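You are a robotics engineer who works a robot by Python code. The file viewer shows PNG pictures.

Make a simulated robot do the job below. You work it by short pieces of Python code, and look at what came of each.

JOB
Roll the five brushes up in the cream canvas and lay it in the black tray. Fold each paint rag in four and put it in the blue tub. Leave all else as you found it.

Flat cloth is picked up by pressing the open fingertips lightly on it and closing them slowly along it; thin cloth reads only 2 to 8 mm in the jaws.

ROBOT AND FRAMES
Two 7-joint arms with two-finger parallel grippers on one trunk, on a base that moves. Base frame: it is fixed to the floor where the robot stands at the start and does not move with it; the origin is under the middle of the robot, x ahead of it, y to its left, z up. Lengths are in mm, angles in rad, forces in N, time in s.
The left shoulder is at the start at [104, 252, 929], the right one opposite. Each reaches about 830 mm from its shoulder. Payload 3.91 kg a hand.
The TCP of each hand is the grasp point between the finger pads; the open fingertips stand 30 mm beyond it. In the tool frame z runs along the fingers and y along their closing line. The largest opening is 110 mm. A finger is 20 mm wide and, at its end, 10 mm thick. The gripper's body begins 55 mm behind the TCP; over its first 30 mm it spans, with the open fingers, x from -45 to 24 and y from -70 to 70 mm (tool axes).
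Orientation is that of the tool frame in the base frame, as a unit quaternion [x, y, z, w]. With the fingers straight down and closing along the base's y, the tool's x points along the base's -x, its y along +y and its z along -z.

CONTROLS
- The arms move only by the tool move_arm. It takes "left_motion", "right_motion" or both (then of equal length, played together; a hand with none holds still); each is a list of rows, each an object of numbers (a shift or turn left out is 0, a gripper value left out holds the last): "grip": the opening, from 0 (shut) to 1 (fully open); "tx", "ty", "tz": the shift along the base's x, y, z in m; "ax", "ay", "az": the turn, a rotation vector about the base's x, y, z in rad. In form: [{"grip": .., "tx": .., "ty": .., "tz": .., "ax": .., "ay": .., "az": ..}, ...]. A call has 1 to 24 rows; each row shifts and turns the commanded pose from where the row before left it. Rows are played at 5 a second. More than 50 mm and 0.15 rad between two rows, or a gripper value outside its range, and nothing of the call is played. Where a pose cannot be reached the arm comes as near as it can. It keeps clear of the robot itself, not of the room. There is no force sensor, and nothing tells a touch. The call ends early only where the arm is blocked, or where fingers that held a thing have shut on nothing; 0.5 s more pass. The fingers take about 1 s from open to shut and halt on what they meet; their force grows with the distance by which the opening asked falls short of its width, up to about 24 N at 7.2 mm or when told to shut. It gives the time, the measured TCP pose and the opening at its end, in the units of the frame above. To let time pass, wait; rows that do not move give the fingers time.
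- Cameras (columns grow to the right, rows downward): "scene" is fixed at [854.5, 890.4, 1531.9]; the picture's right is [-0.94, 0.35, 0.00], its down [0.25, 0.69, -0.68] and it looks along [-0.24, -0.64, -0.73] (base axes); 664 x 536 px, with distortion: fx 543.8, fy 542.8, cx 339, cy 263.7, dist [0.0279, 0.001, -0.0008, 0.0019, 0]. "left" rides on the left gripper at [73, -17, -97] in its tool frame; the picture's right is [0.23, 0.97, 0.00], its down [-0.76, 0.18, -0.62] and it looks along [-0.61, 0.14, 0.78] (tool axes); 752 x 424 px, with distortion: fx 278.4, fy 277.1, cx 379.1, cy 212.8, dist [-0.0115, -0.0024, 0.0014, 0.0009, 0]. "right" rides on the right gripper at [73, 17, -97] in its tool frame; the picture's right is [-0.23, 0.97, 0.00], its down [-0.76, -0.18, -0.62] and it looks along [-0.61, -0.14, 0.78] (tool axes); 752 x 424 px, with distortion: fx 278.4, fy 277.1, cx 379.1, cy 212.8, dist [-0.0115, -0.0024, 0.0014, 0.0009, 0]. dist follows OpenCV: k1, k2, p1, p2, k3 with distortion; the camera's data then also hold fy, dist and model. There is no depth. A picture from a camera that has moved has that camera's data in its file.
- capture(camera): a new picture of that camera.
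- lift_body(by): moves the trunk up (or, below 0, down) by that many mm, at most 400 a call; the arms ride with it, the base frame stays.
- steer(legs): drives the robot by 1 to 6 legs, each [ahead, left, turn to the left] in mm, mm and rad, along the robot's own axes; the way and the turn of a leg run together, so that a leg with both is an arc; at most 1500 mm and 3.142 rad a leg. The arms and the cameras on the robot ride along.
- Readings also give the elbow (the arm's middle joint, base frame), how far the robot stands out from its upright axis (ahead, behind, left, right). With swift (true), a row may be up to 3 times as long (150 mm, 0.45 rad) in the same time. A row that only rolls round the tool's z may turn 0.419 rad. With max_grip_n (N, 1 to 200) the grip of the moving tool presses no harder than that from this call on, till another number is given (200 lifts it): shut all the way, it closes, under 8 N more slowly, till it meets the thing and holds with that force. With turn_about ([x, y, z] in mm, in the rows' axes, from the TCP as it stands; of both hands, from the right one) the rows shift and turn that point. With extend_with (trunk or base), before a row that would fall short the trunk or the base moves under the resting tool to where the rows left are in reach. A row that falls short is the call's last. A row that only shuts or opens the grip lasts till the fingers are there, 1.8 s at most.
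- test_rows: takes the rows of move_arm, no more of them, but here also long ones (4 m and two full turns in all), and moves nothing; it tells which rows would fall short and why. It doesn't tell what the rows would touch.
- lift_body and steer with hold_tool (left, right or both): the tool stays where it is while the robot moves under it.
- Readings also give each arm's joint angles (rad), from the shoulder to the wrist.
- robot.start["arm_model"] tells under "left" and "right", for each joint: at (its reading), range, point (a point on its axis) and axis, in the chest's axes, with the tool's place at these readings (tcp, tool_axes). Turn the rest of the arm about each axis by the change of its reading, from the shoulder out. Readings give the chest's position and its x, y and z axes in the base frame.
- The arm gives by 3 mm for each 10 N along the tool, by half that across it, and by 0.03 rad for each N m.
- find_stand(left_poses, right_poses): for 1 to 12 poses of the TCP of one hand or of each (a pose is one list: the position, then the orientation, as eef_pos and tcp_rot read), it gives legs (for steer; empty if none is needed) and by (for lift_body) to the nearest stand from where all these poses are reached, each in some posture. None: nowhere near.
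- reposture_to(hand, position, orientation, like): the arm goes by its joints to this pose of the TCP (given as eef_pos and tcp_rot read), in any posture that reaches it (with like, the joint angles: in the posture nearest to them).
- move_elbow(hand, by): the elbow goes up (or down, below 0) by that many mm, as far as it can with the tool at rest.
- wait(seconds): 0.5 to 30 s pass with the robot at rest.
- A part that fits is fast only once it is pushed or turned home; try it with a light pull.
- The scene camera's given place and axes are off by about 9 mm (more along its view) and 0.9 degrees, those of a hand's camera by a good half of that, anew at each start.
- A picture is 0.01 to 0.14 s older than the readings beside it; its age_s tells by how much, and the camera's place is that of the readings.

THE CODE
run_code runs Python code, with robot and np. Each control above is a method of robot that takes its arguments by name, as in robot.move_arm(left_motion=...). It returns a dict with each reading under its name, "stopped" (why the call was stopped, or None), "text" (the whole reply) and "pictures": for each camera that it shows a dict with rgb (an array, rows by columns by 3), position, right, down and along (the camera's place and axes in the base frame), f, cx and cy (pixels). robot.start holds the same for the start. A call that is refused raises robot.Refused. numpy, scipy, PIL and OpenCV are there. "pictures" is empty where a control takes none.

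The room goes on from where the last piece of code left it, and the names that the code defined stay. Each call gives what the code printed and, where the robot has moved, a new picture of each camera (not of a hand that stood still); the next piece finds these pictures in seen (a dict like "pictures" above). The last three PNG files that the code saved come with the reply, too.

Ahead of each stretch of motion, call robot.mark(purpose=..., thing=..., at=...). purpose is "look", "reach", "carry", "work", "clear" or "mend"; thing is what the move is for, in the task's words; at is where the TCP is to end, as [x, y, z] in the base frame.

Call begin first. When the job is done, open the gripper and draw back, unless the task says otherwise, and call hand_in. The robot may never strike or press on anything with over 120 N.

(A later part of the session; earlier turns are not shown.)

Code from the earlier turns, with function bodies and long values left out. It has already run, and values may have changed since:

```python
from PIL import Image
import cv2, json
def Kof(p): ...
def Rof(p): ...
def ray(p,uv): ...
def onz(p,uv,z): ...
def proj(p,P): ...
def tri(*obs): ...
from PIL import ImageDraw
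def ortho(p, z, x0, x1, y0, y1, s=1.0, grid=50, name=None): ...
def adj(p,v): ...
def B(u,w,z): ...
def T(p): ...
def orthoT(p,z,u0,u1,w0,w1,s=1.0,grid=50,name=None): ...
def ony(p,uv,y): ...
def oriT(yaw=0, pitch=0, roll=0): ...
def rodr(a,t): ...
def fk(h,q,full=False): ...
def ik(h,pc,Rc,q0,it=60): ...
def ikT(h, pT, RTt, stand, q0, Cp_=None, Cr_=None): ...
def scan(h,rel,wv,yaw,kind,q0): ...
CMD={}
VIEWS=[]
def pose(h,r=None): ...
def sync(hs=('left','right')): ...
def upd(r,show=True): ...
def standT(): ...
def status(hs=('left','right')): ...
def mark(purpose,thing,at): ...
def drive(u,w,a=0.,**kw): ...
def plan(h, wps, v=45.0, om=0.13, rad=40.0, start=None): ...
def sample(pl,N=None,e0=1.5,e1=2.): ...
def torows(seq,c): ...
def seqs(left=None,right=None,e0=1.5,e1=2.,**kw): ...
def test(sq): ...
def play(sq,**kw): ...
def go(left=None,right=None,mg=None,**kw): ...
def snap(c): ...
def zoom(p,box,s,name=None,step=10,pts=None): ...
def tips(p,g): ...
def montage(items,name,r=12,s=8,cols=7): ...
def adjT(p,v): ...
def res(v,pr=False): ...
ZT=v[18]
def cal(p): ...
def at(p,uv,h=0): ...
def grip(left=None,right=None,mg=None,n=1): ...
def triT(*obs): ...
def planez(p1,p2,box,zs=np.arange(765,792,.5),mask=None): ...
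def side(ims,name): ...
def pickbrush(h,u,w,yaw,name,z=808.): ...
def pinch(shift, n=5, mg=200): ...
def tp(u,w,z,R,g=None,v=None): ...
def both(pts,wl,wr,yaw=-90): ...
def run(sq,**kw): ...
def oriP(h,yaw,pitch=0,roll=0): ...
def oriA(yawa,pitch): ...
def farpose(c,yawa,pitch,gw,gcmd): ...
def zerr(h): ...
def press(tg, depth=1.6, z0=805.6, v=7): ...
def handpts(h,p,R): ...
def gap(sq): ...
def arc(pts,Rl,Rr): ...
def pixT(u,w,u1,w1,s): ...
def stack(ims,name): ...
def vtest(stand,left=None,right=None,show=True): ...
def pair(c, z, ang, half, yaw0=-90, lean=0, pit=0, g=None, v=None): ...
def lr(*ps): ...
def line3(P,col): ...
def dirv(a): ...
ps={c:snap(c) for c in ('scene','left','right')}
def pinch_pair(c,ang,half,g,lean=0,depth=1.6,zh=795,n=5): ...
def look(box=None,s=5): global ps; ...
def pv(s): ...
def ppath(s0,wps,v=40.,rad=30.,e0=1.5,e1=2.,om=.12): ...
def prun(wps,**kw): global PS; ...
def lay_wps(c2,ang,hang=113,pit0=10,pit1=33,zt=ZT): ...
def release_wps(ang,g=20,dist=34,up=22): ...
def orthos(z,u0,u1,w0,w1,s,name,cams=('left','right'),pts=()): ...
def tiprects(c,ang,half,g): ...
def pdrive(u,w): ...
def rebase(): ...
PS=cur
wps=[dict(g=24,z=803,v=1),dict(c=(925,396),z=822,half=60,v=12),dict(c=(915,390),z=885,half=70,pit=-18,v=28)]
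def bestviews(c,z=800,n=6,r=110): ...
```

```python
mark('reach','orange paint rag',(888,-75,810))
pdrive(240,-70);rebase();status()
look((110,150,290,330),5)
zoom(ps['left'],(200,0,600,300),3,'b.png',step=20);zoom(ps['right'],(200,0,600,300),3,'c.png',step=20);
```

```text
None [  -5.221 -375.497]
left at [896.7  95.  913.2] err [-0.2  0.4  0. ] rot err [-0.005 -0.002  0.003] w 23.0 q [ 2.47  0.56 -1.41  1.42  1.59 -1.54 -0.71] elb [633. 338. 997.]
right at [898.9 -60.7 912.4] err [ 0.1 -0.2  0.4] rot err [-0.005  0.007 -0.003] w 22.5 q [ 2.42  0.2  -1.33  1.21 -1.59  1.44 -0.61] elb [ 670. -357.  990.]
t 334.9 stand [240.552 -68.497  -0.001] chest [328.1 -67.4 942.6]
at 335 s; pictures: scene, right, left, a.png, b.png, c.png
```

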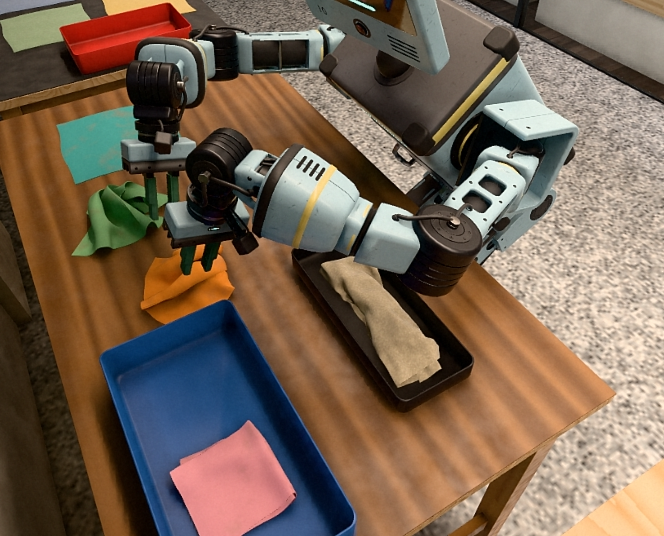

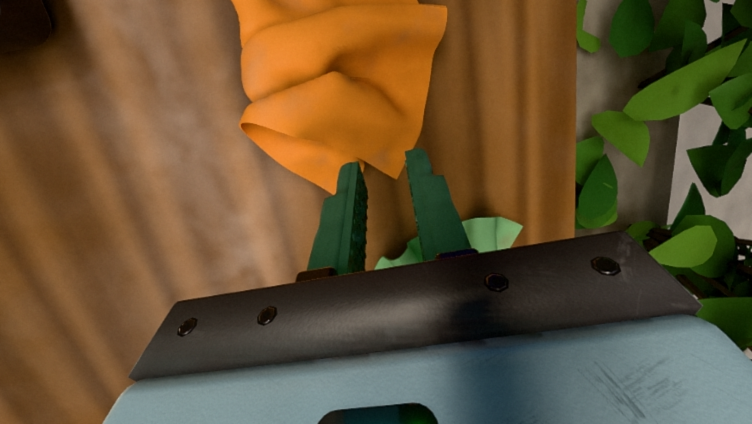

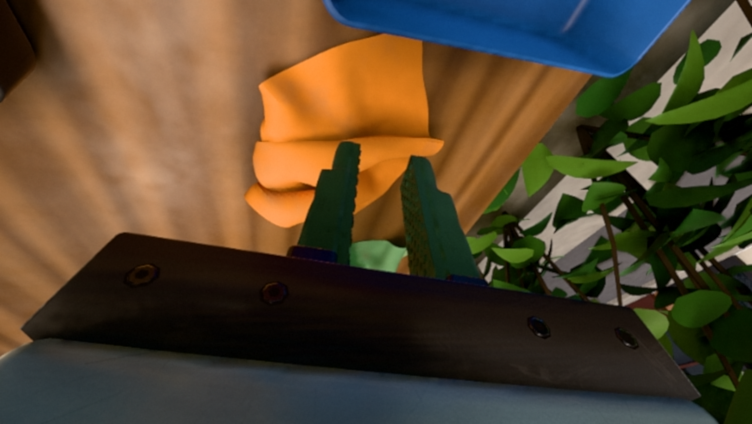

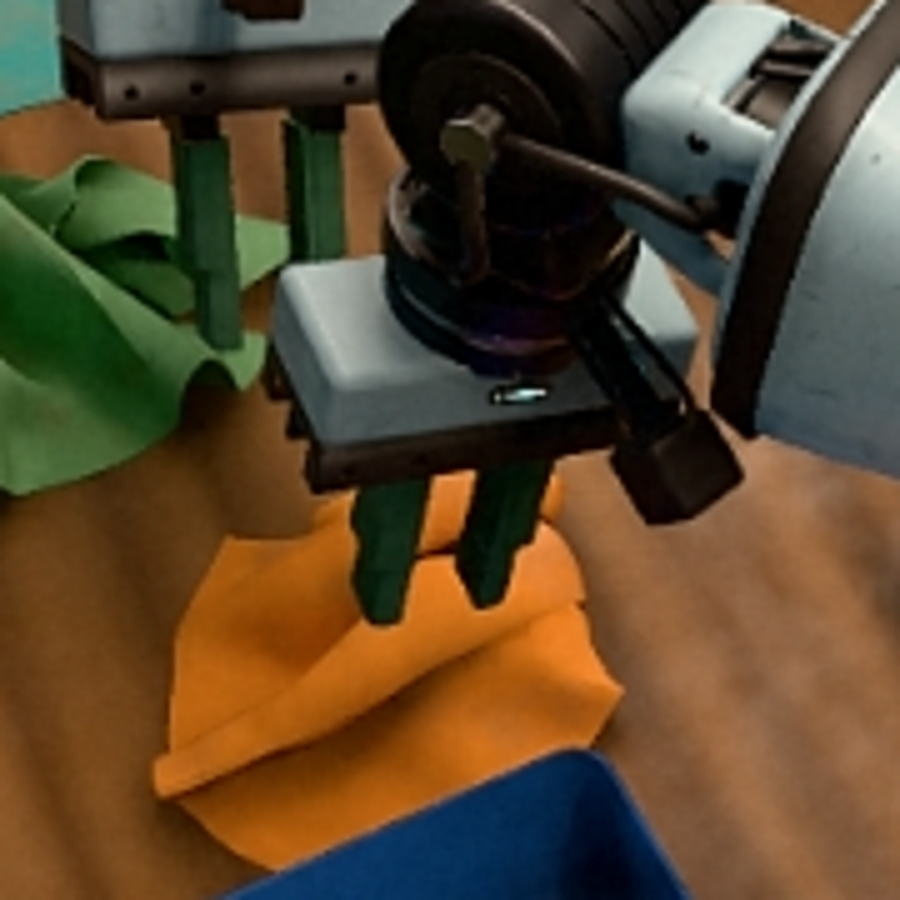

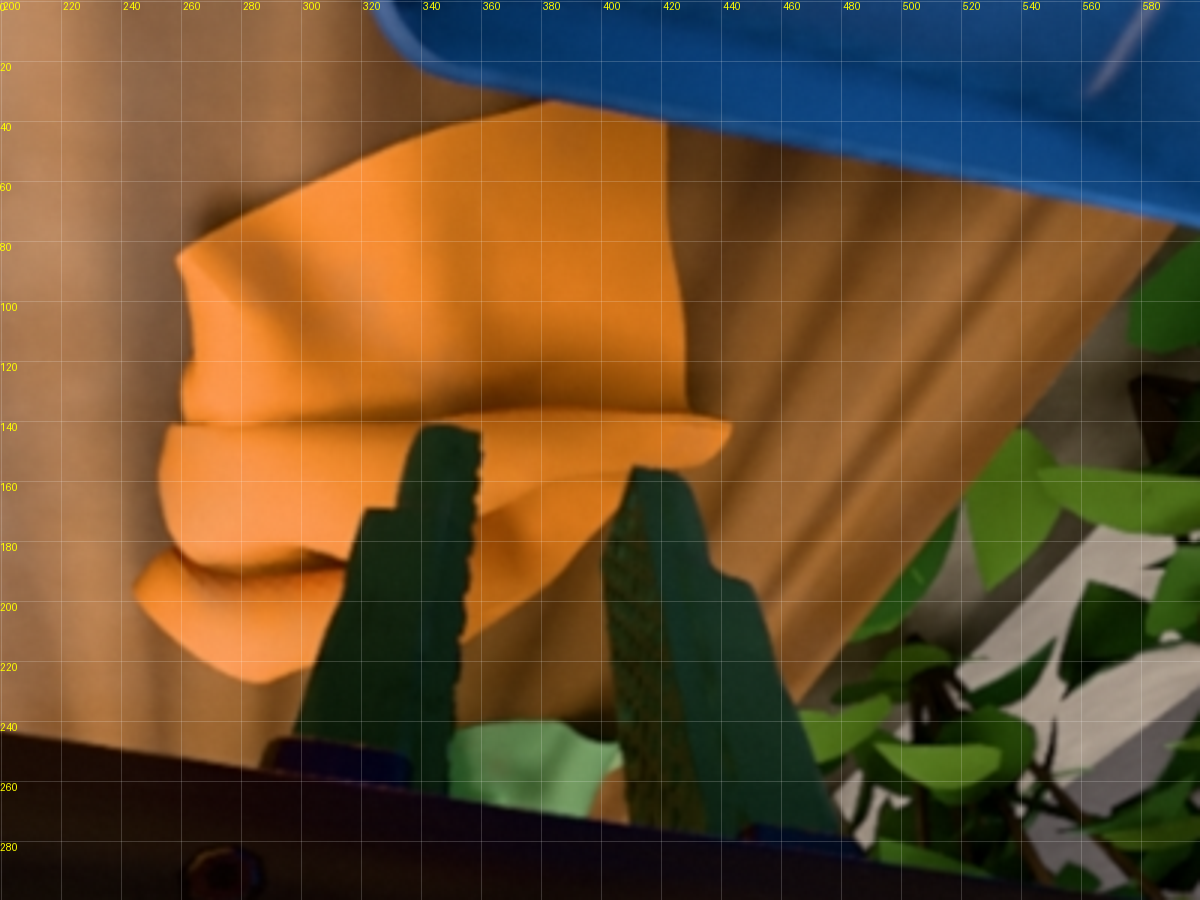

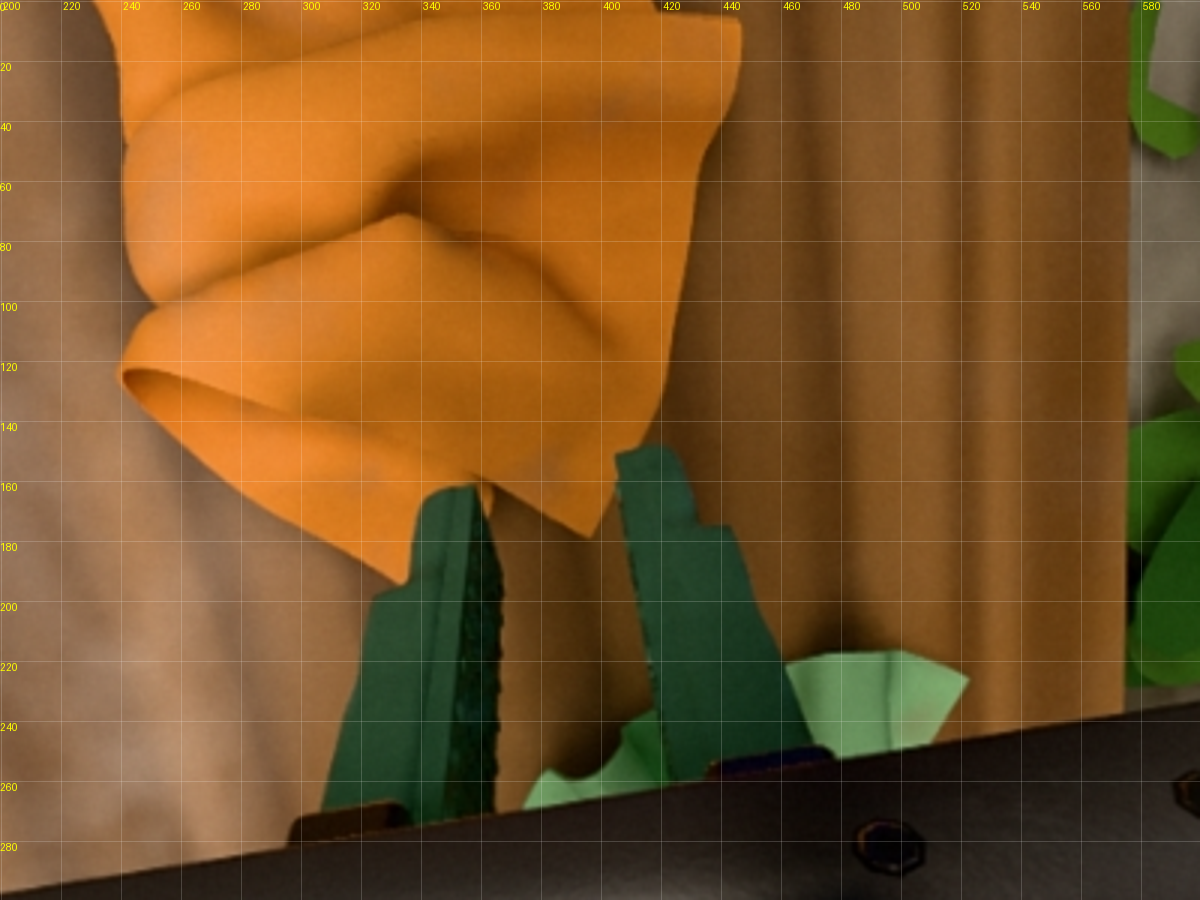

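```python
pr_=ps['right']
print('b',at(pr_,(396.3,179),2),'a',at(pr_,(334,195),2))
old=[v for v in VIEWS if v['cam']=='right' and np.linalg.norm(v['tool'][0]-[776.4,-202.2,997.8])<3][0]
print('b',triT((pr_,(396.3,179)),(old,(409,38.5))),'a',triT((pr_,(334,195)),(old,(367,46))))
print('b',triT((pr_,(396.3,179)),(ps['scene'],(110+226/5,150+535/5))))
orthos(780,800,1020,-130,140,2.6,'a.png',cams=('right','left'))
vs=[VIEWS[i] for i in (137,186,192)]
stack([Image.fromarray(v['rgb']) for v in vs],'b.png');
```

```text
b [941.7 -79.7 779.4] a [881.7 -79.3 779.4]
b (array([943.5, -81.2, 773.8]), [0.3, 0.3]) a (array([883.8, -82.1, 774.9]), [2.6, 2.6])
b (array([943. , -80.5, 777.2]), [0.7, 0.7])
at 335 s; pictures: a.png, b.png
```

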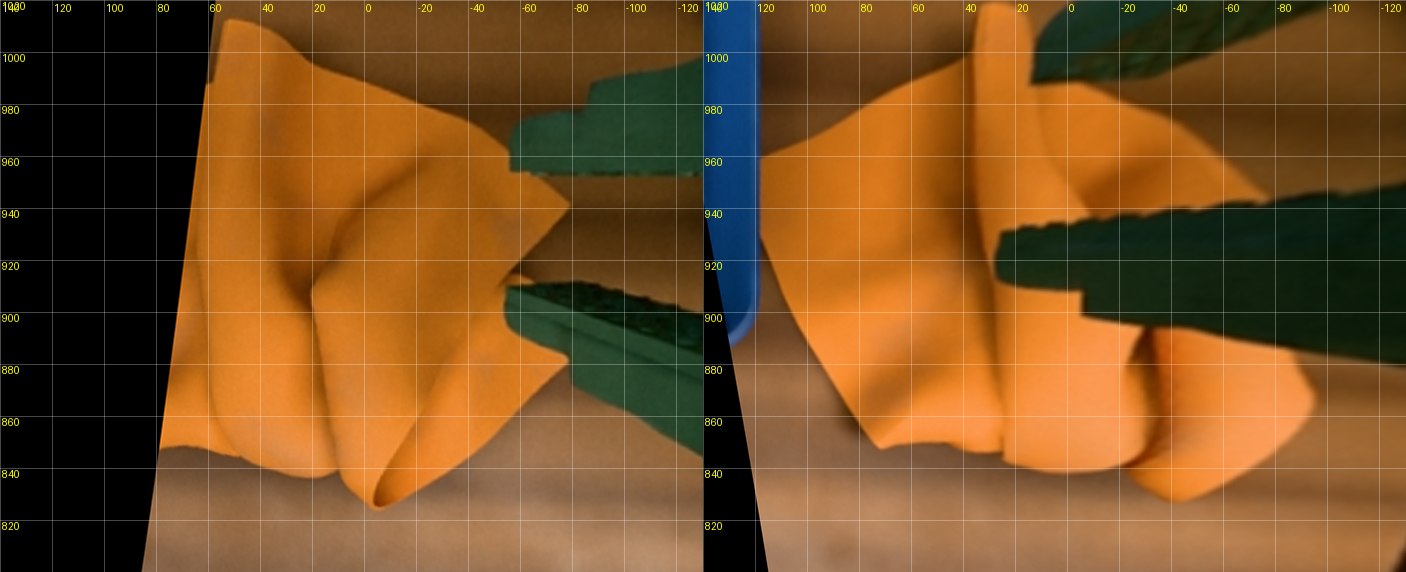

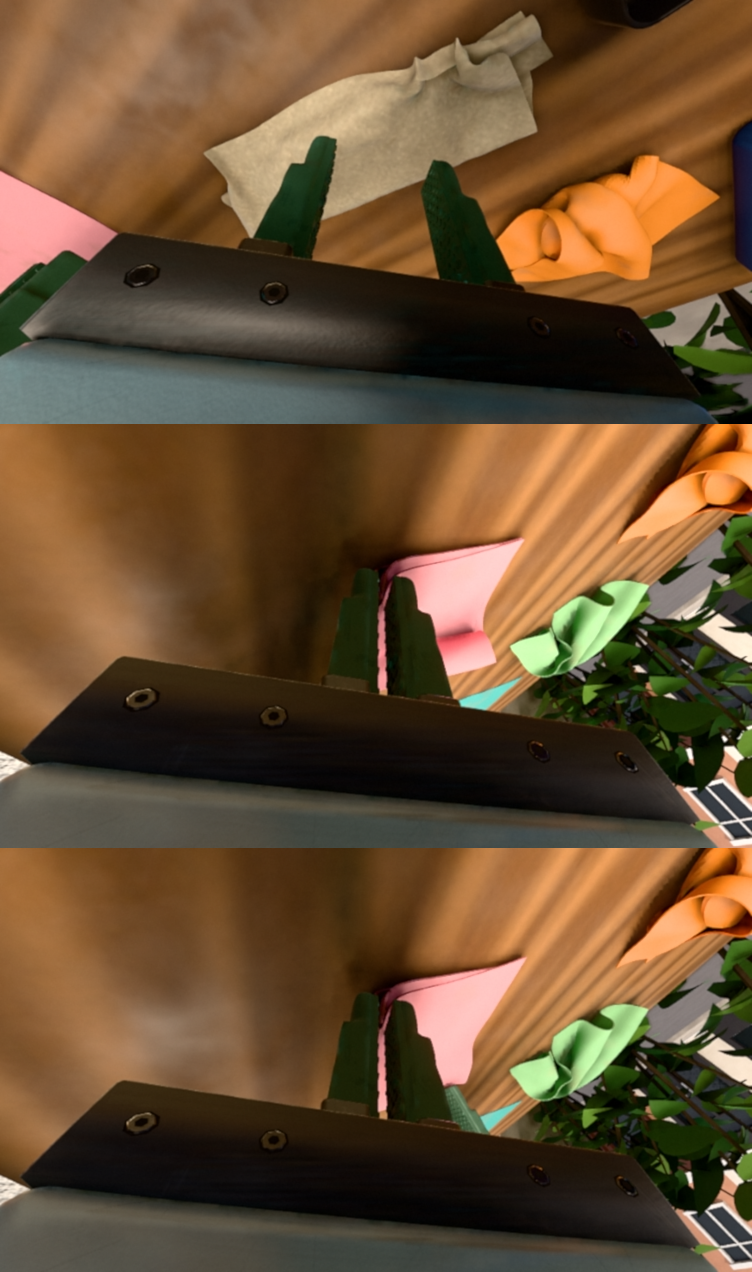

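```python
for pit in (-18,-25):
  for rl in (0,):
    Rb=oriP('left',-180,pit,rl)
    sq=seqs(left=[tp(925,10,880,oriP('left',-140,pit,-3),30),tp(946,-67,825,Rb,34),tp(948,-67,782,Rb,34,12)],right=[tp(800,-260,900,oriP('right',-40,-8,5),34)],v=35)
    print(pit,len(sq['left']),gap(sq),test(sq)[:400])
```

```text
-18 18 32 every row is in reach
-25 18 37 every row is in reach
at 335 s; pictures: scene
```

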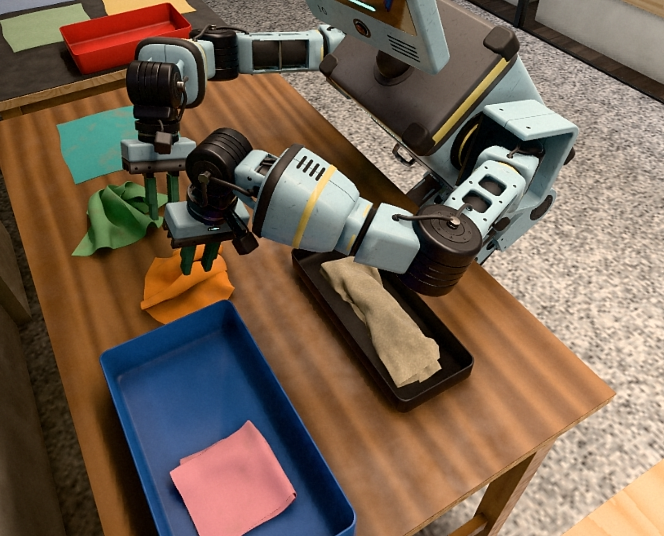

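```python
Rb=oriP('left',-180,-18,0)
sq=seqs(left=[tp(920,30,882,oriP('left',-135,-18,-4),30),tp(944,-62,835,Rb,34),tp(946,-67,805,Rb,34,16)],right=[tp(840,-200,895,oriP('right',-60,-12,10),34),tp(815,-275,885,oriP('right',-25,-6,4),34)],v=35)
print(gap(sq));mark('reach','orange paint rag',tp(946,-67,779,Rb)[0]);run(sq);status()
look((110,150,290,330),5)
def fingers(c,yaw,g):
    d=dirv(yaw+90);n=dirv(yaw)
    return [[np.array(c)+n*a+d*k*(g/2+b) for a,b in ((-10,0),(10,0),(10,10),(-10,10))] for k in (1,-1)]
orthos(779,840,1020,-160,40,3.5,'b.png',cams=('left',),pts=fingers((946,-67),0,34))
```

```text
72
left at [936.5 -66.3 833.8] err [-0.2  1.   0.3] rot err [-0.005  0.003  0.005] w 31.9 q [ 2.42  0.01 -1.57  0.94  1.45 -1.49 -2.2 ] elb [673. 161. 981.]
right at [ 812.  -276.2  915.8] err [0.1 0.8 1. ] rot err [-0.006 -0.004  0.001] w 34.4 q [ 2.49  0.7  -1.36  1.63 -1.42  1.8  -1.74] elb [ 607. -511.  996.]
t 338.8 stand [240.51  -68.183  -0.001] chest [328.4 -66.3 940.7]
at 339 s; pictures: scene, right, left, a.png, b.png
```

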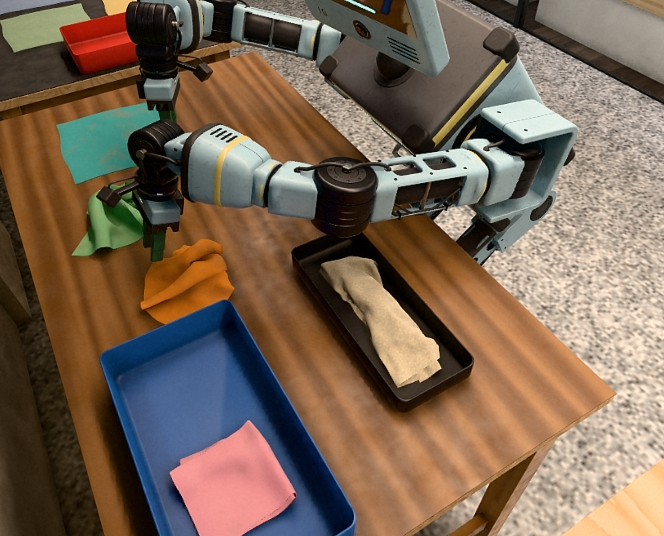

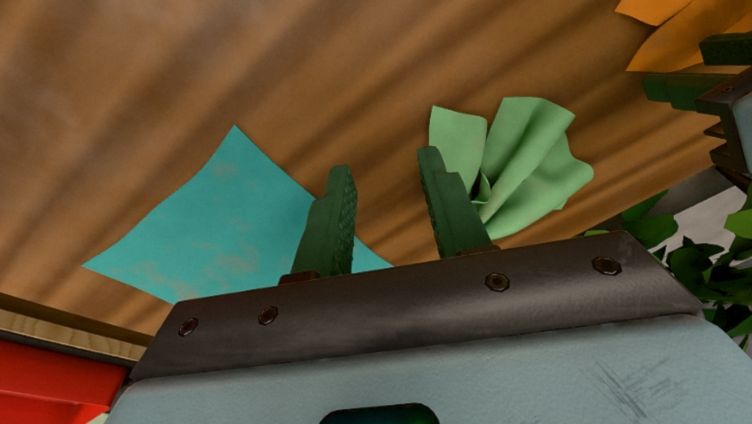

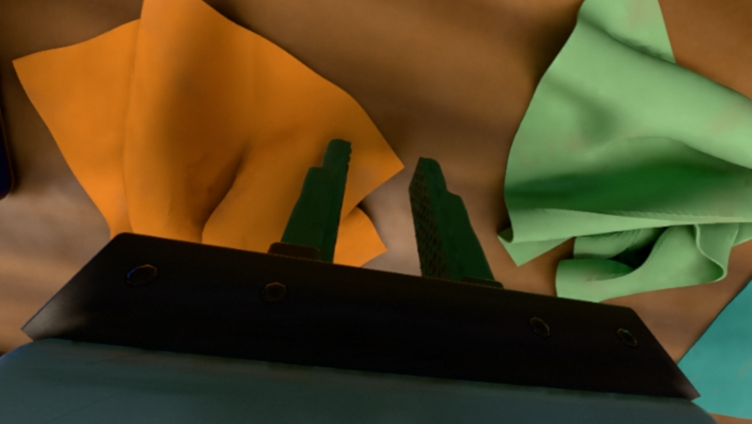

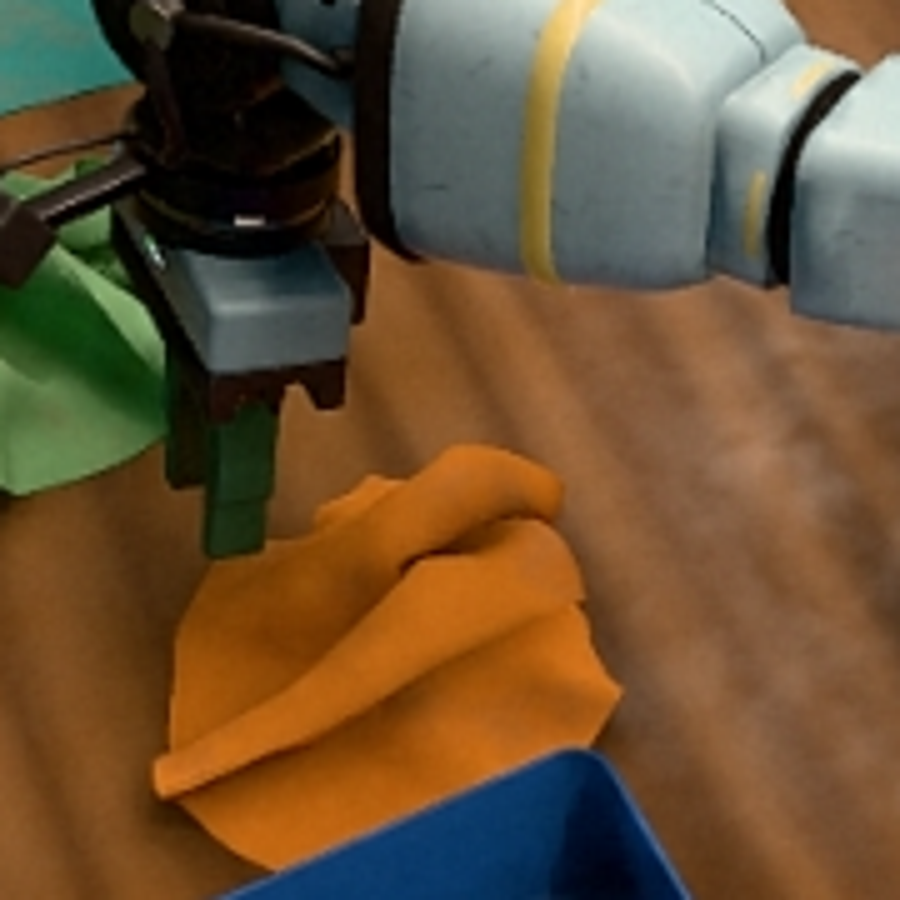

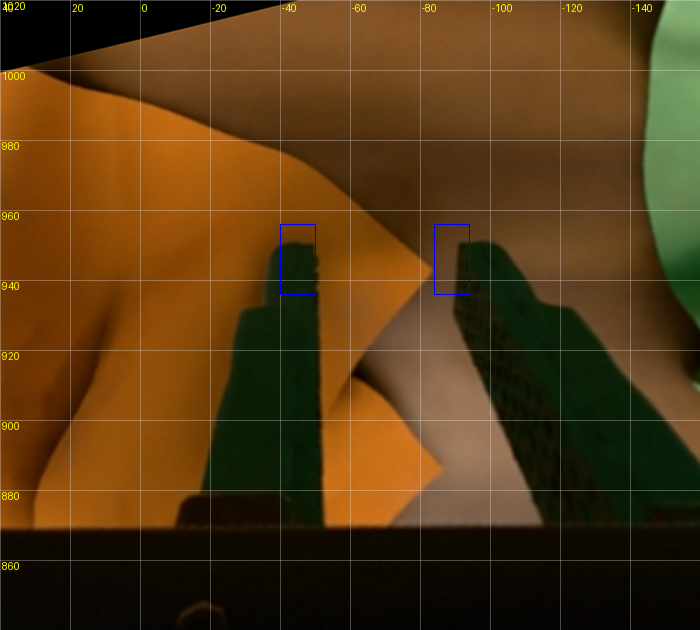

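```python
def lowz(R,g):
    return min((R@np.array([x,y,30.]))[2] for x in (-10,10) for y in (-g/2-10,-g/2,g/2,g/2+10))
def press1(tg,depth=1.8,extra=0.,v=7):
    # tg: hand -> (u,w,R,g), by fingertip
    base={h:np.clip(zerr(h),-.3,1.) for h in tg};W={}
    for h,(u,w,R,g) in tg.items():
        p=tp(u,w,0,R)[0];z=ZT-lowz(R,g)-1.2+extra-.09*np.degrees(np.arccos(min(1,-R[2,2])))
        W[h]=[((p[0],p[1],min(CMD[h][0][2]-.1,z+10)),R,g),((p[0],p[1],z),None,None,v)]
    run(seqs(**W,v=18,rad=4))
    for k in range(3):
        d={h:zerr(h)-base[h] for h in tg};print('give',{h:round(float(x),1) for h,x in d.items()},'z',{h:round(float(pose(h)[0][2]),1) for h in tg})
        todo={h:x for h,x in d.items() if x<depth*.55 or x>depth+2.2}
        if not todo: break
        play({h:[[CMD[h][0]+[0,0,x-depth],CMD[h][1],CMD[h][2]]] for h,x in todo.items()})
press1({'left':(946,-70,Rb,34)})
pB=snap('left');pinch({'left':(0,0,0)},n=5);status(['left'])
look((110,150,290,330),5)
side([zoom(pB,(260,40,500,280),3,step=0),zoom(ps['left'],(260,40,500,280),3,step=0)],'b.png')
```

```text
give {'left': 0.6} z {'left': 807.4}
give {'left': 1.7} z {'left': 807.3}
left at [936.5 -68.9 807.7] err [-0.3  1.4  2.4] rot err [-0.003  0.003  0.003] w 0.0 q [ 2.38  0.02 -1.58  0.96  1.41 -1.46 -2.18] elb [675. 161. 967.]
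t 347.3 stand [240.51  -68.183  -0.001] chest [328.1 -66.4 940.8]
at 347 s; pictures: scene, left, a.png, b.png
```

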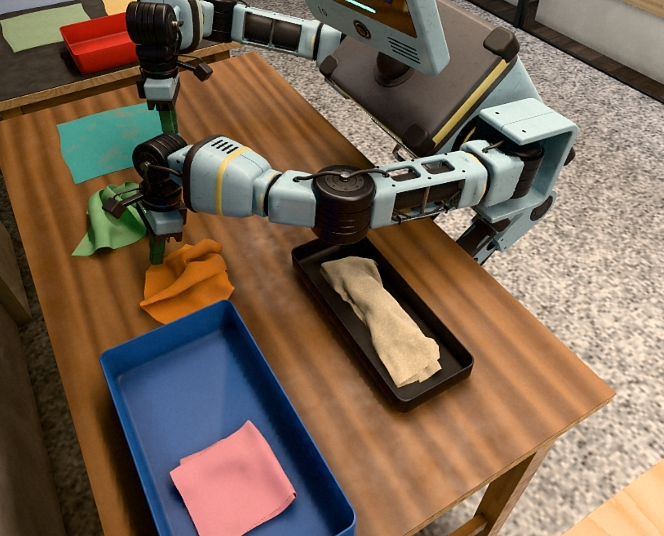

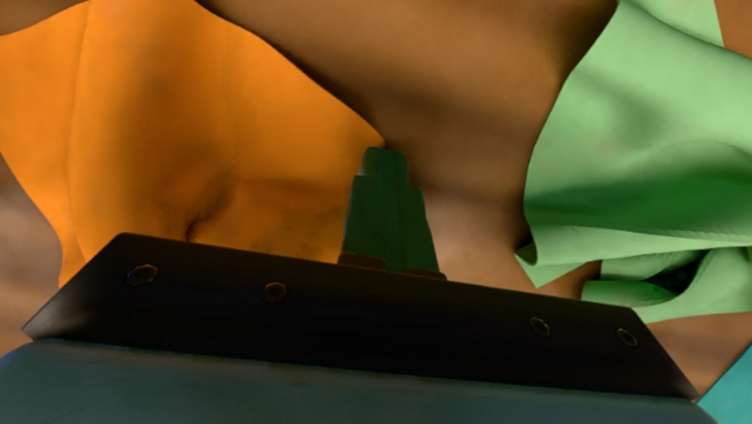

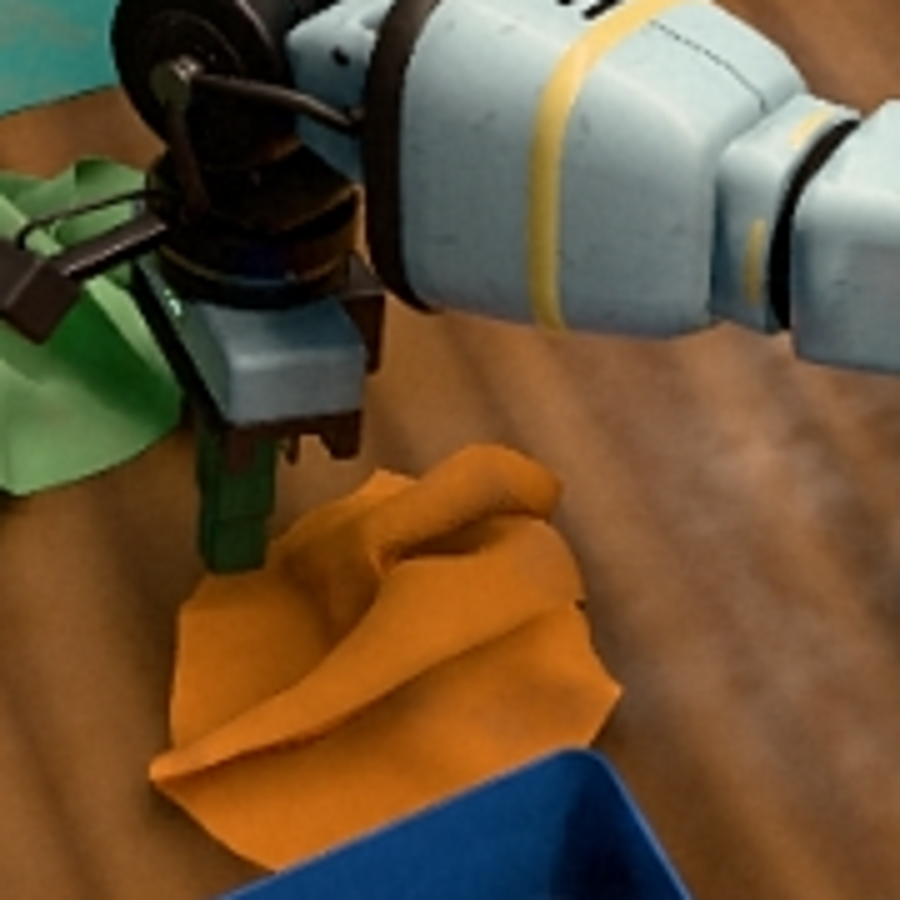

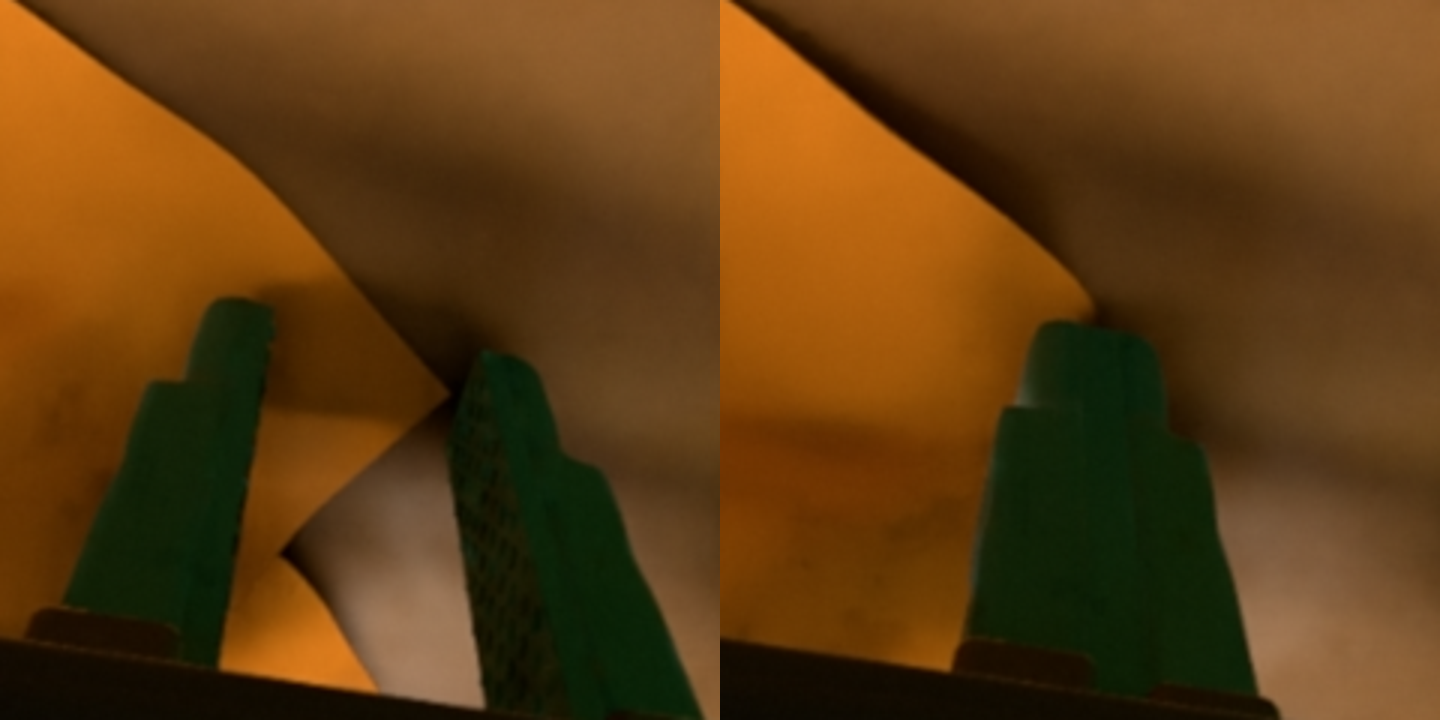

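```python
mark('work','orange paint rag',(925,70,905))
p=CMD['left'][0].copy()
try: run(seqs(left=[(p+[0,14,32],None,None)],v=14))
except RuntimeError as e: print(e)
status(['left'])
look((110,150,290,330),5);
```

```text
left at [936.5 -54.7 837.3] err [-0.2  1.6 -0. ] rot err [-0.003  0.003  0.003] w 0.0 q [ 2.42  0.05 -1.57  0.97  1.44 -1.49 -2.2 ] elb [673. 172. 983.]
t 348.8 stand [240.608 -68.202  -0.001] chest [328.  -66.6 942.2]
at 349 s; pictures: scene, left, a.png
```

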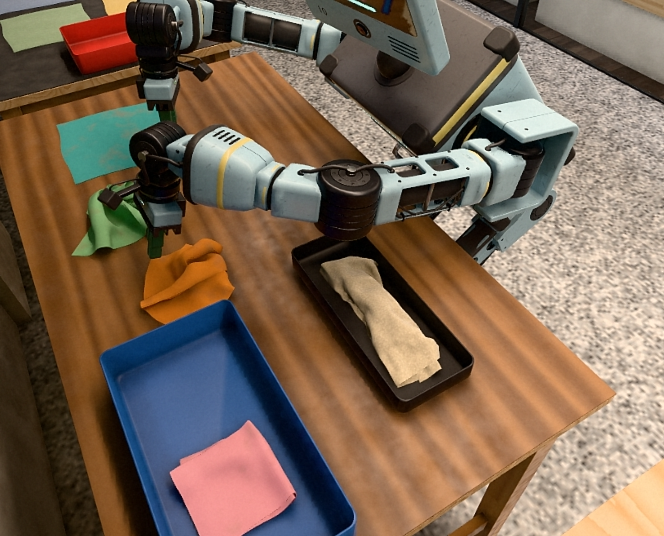

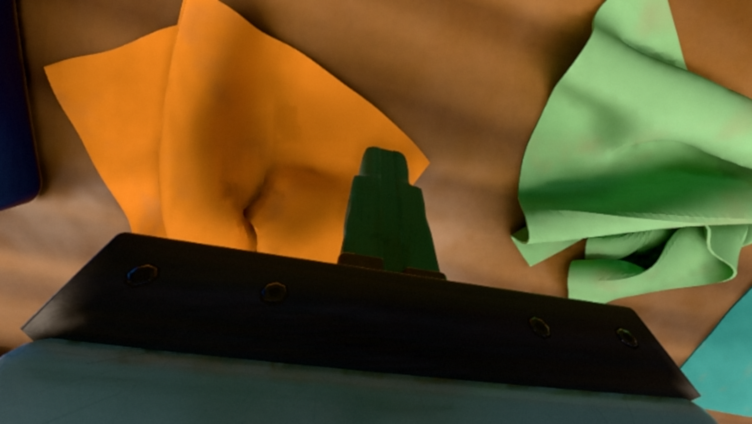

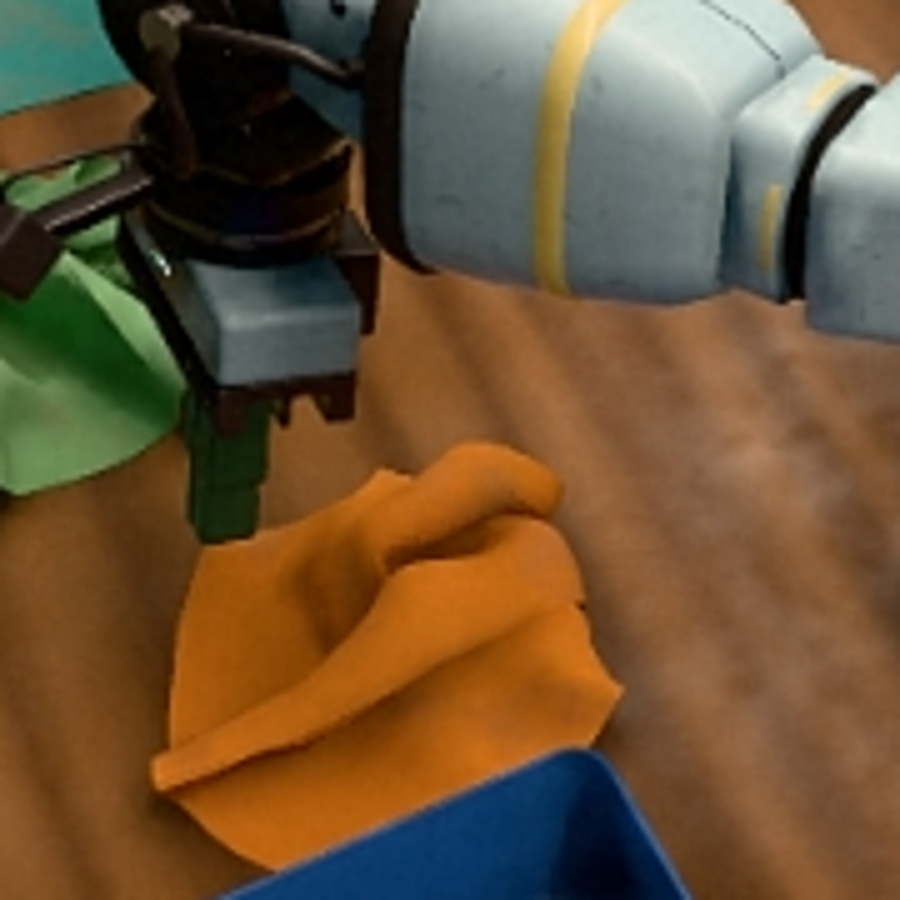

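```python
b=at(ps['left'],(429.5,162),2);print(b)
mark('mend','orange paint rag',tp(b[0]+7,b[1]+30,779,Rb)[0])
run(seqs(left=[tp(b[0]+7,b[1]+30,798,Rb,31)],v=15))
press1({'left':(b[0]+7,b[1]+30,Rb,31)},extra=-.5)
pB=snap('left');pinch({'left':(0,0,0)},n=5);status(['left'])
look((110,150,290,330),5)
side([zoom(pB,(260,40,500,280),3,step=0),zoom(ps['left'],(260,40,500,280),3,step=0)],'b.png')
```

```text
[948.5 -87.1 779.4]
give {'left': 1.9} z {'left': 807.8}
left at [945.8 -56.  807.9] err [-0.4  1.4  1.9] rot err [-0.003  0.007  0.007] w 2.0 q [ 2.37  0.03 -1.57  0.92  1.41 -1.45 -2.22] elb [675. 164. 966.]
t 353.4 stand [240.51  -68.183  -0.001] chest [327.7 -66.6 942.2]
at 353 s; pictures: scene, left, a.png, b.png
```

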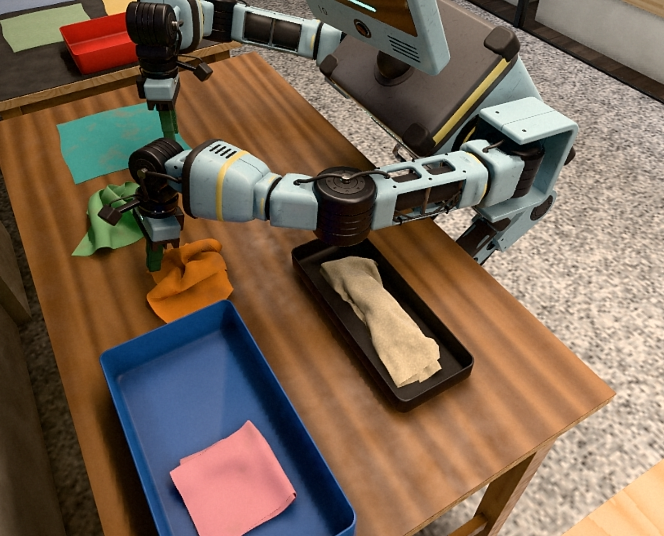

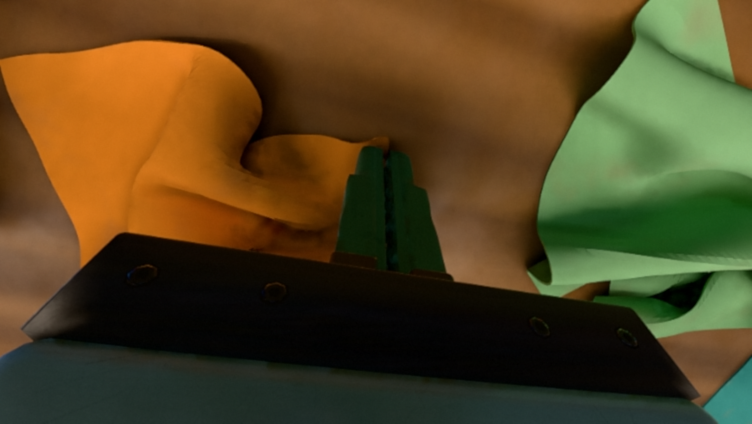

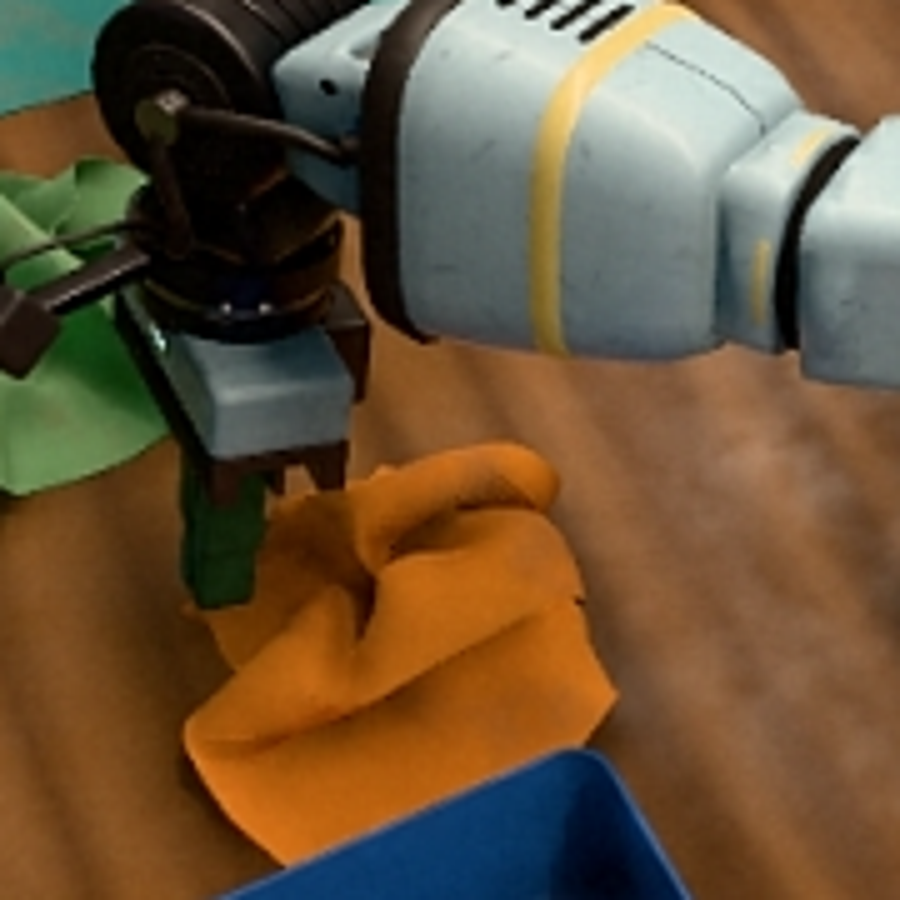

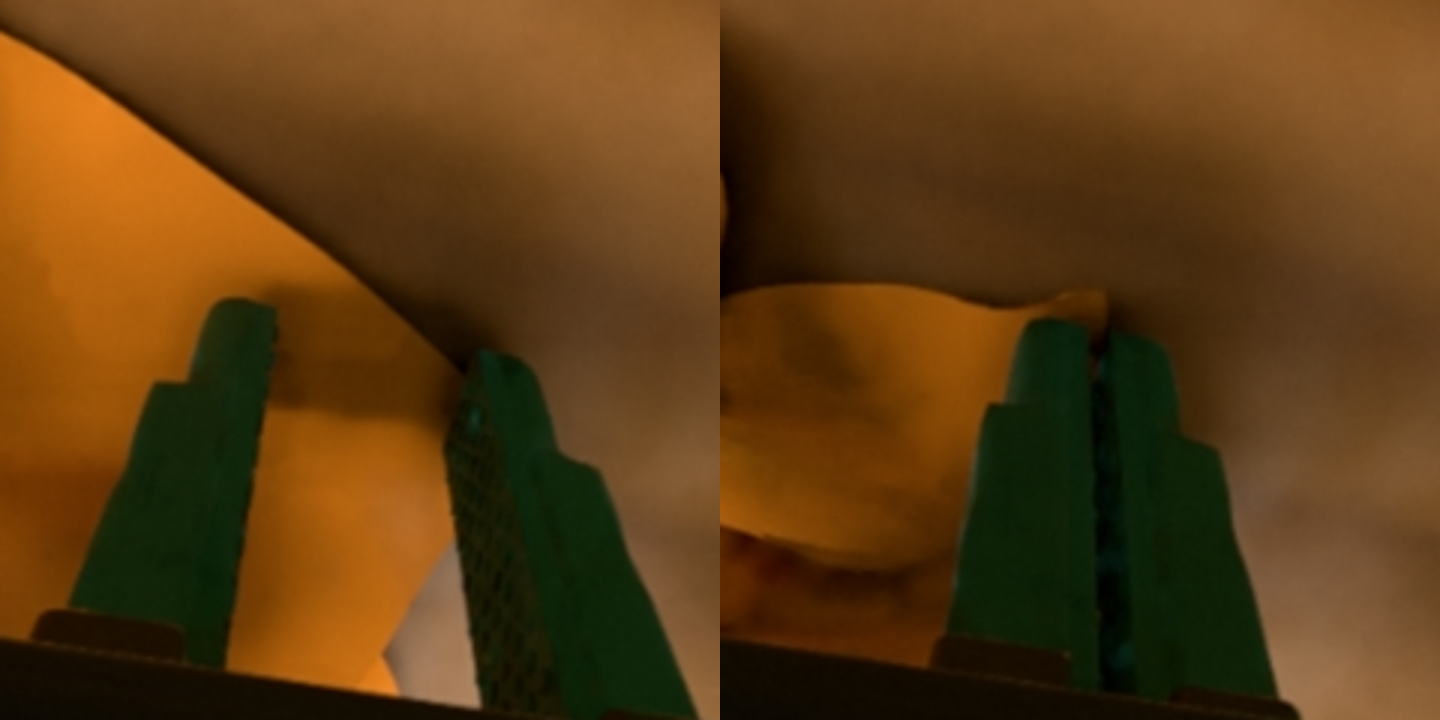

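```python
mark('work','orange paint rag',tp(915,80,895,Rb)[0])
Ra=oriP('right',-10,-8,0)
sq=seqs(left=[tp(945,-35,835,Rb,None,18),tp(915,85,895,oriP('left',-125,-16,-6),None,25)],right=[tp(865,-125,850,Ra,31)],v=25)
print(gap(sq));run(sq);status()
look((110,150,290,330),5)
orthos(779,780,1000,-180,60,3,'b.png',cams=('right','left'))
```

```text
62
left at [906.8  89.1 923.6] err [-0.2  1.2 -0.2] rot err [-0.008  0.    -0.001] w 2.0 q [ 2.51  0.47 -1.43  1.3   1.58 -1.62 -1.33] elb [ 643.  311. 1010.]
right at [ 861.3 -124.1  880.6] err [0.4 0.9 0.9] rot err [-0.01  -0.007 -0.005] w 31.4 q [ 2.46  0.25 -1.44  1.3  -1.57  1.73 -1.91] elb [ 666. -372.  998.]
t 356.5 stand [240.51  -68.183  -0.001] chest [327.8 -66.6 942.7]
at 357 s; pictures: scene, right, left, a.png, b.png
```

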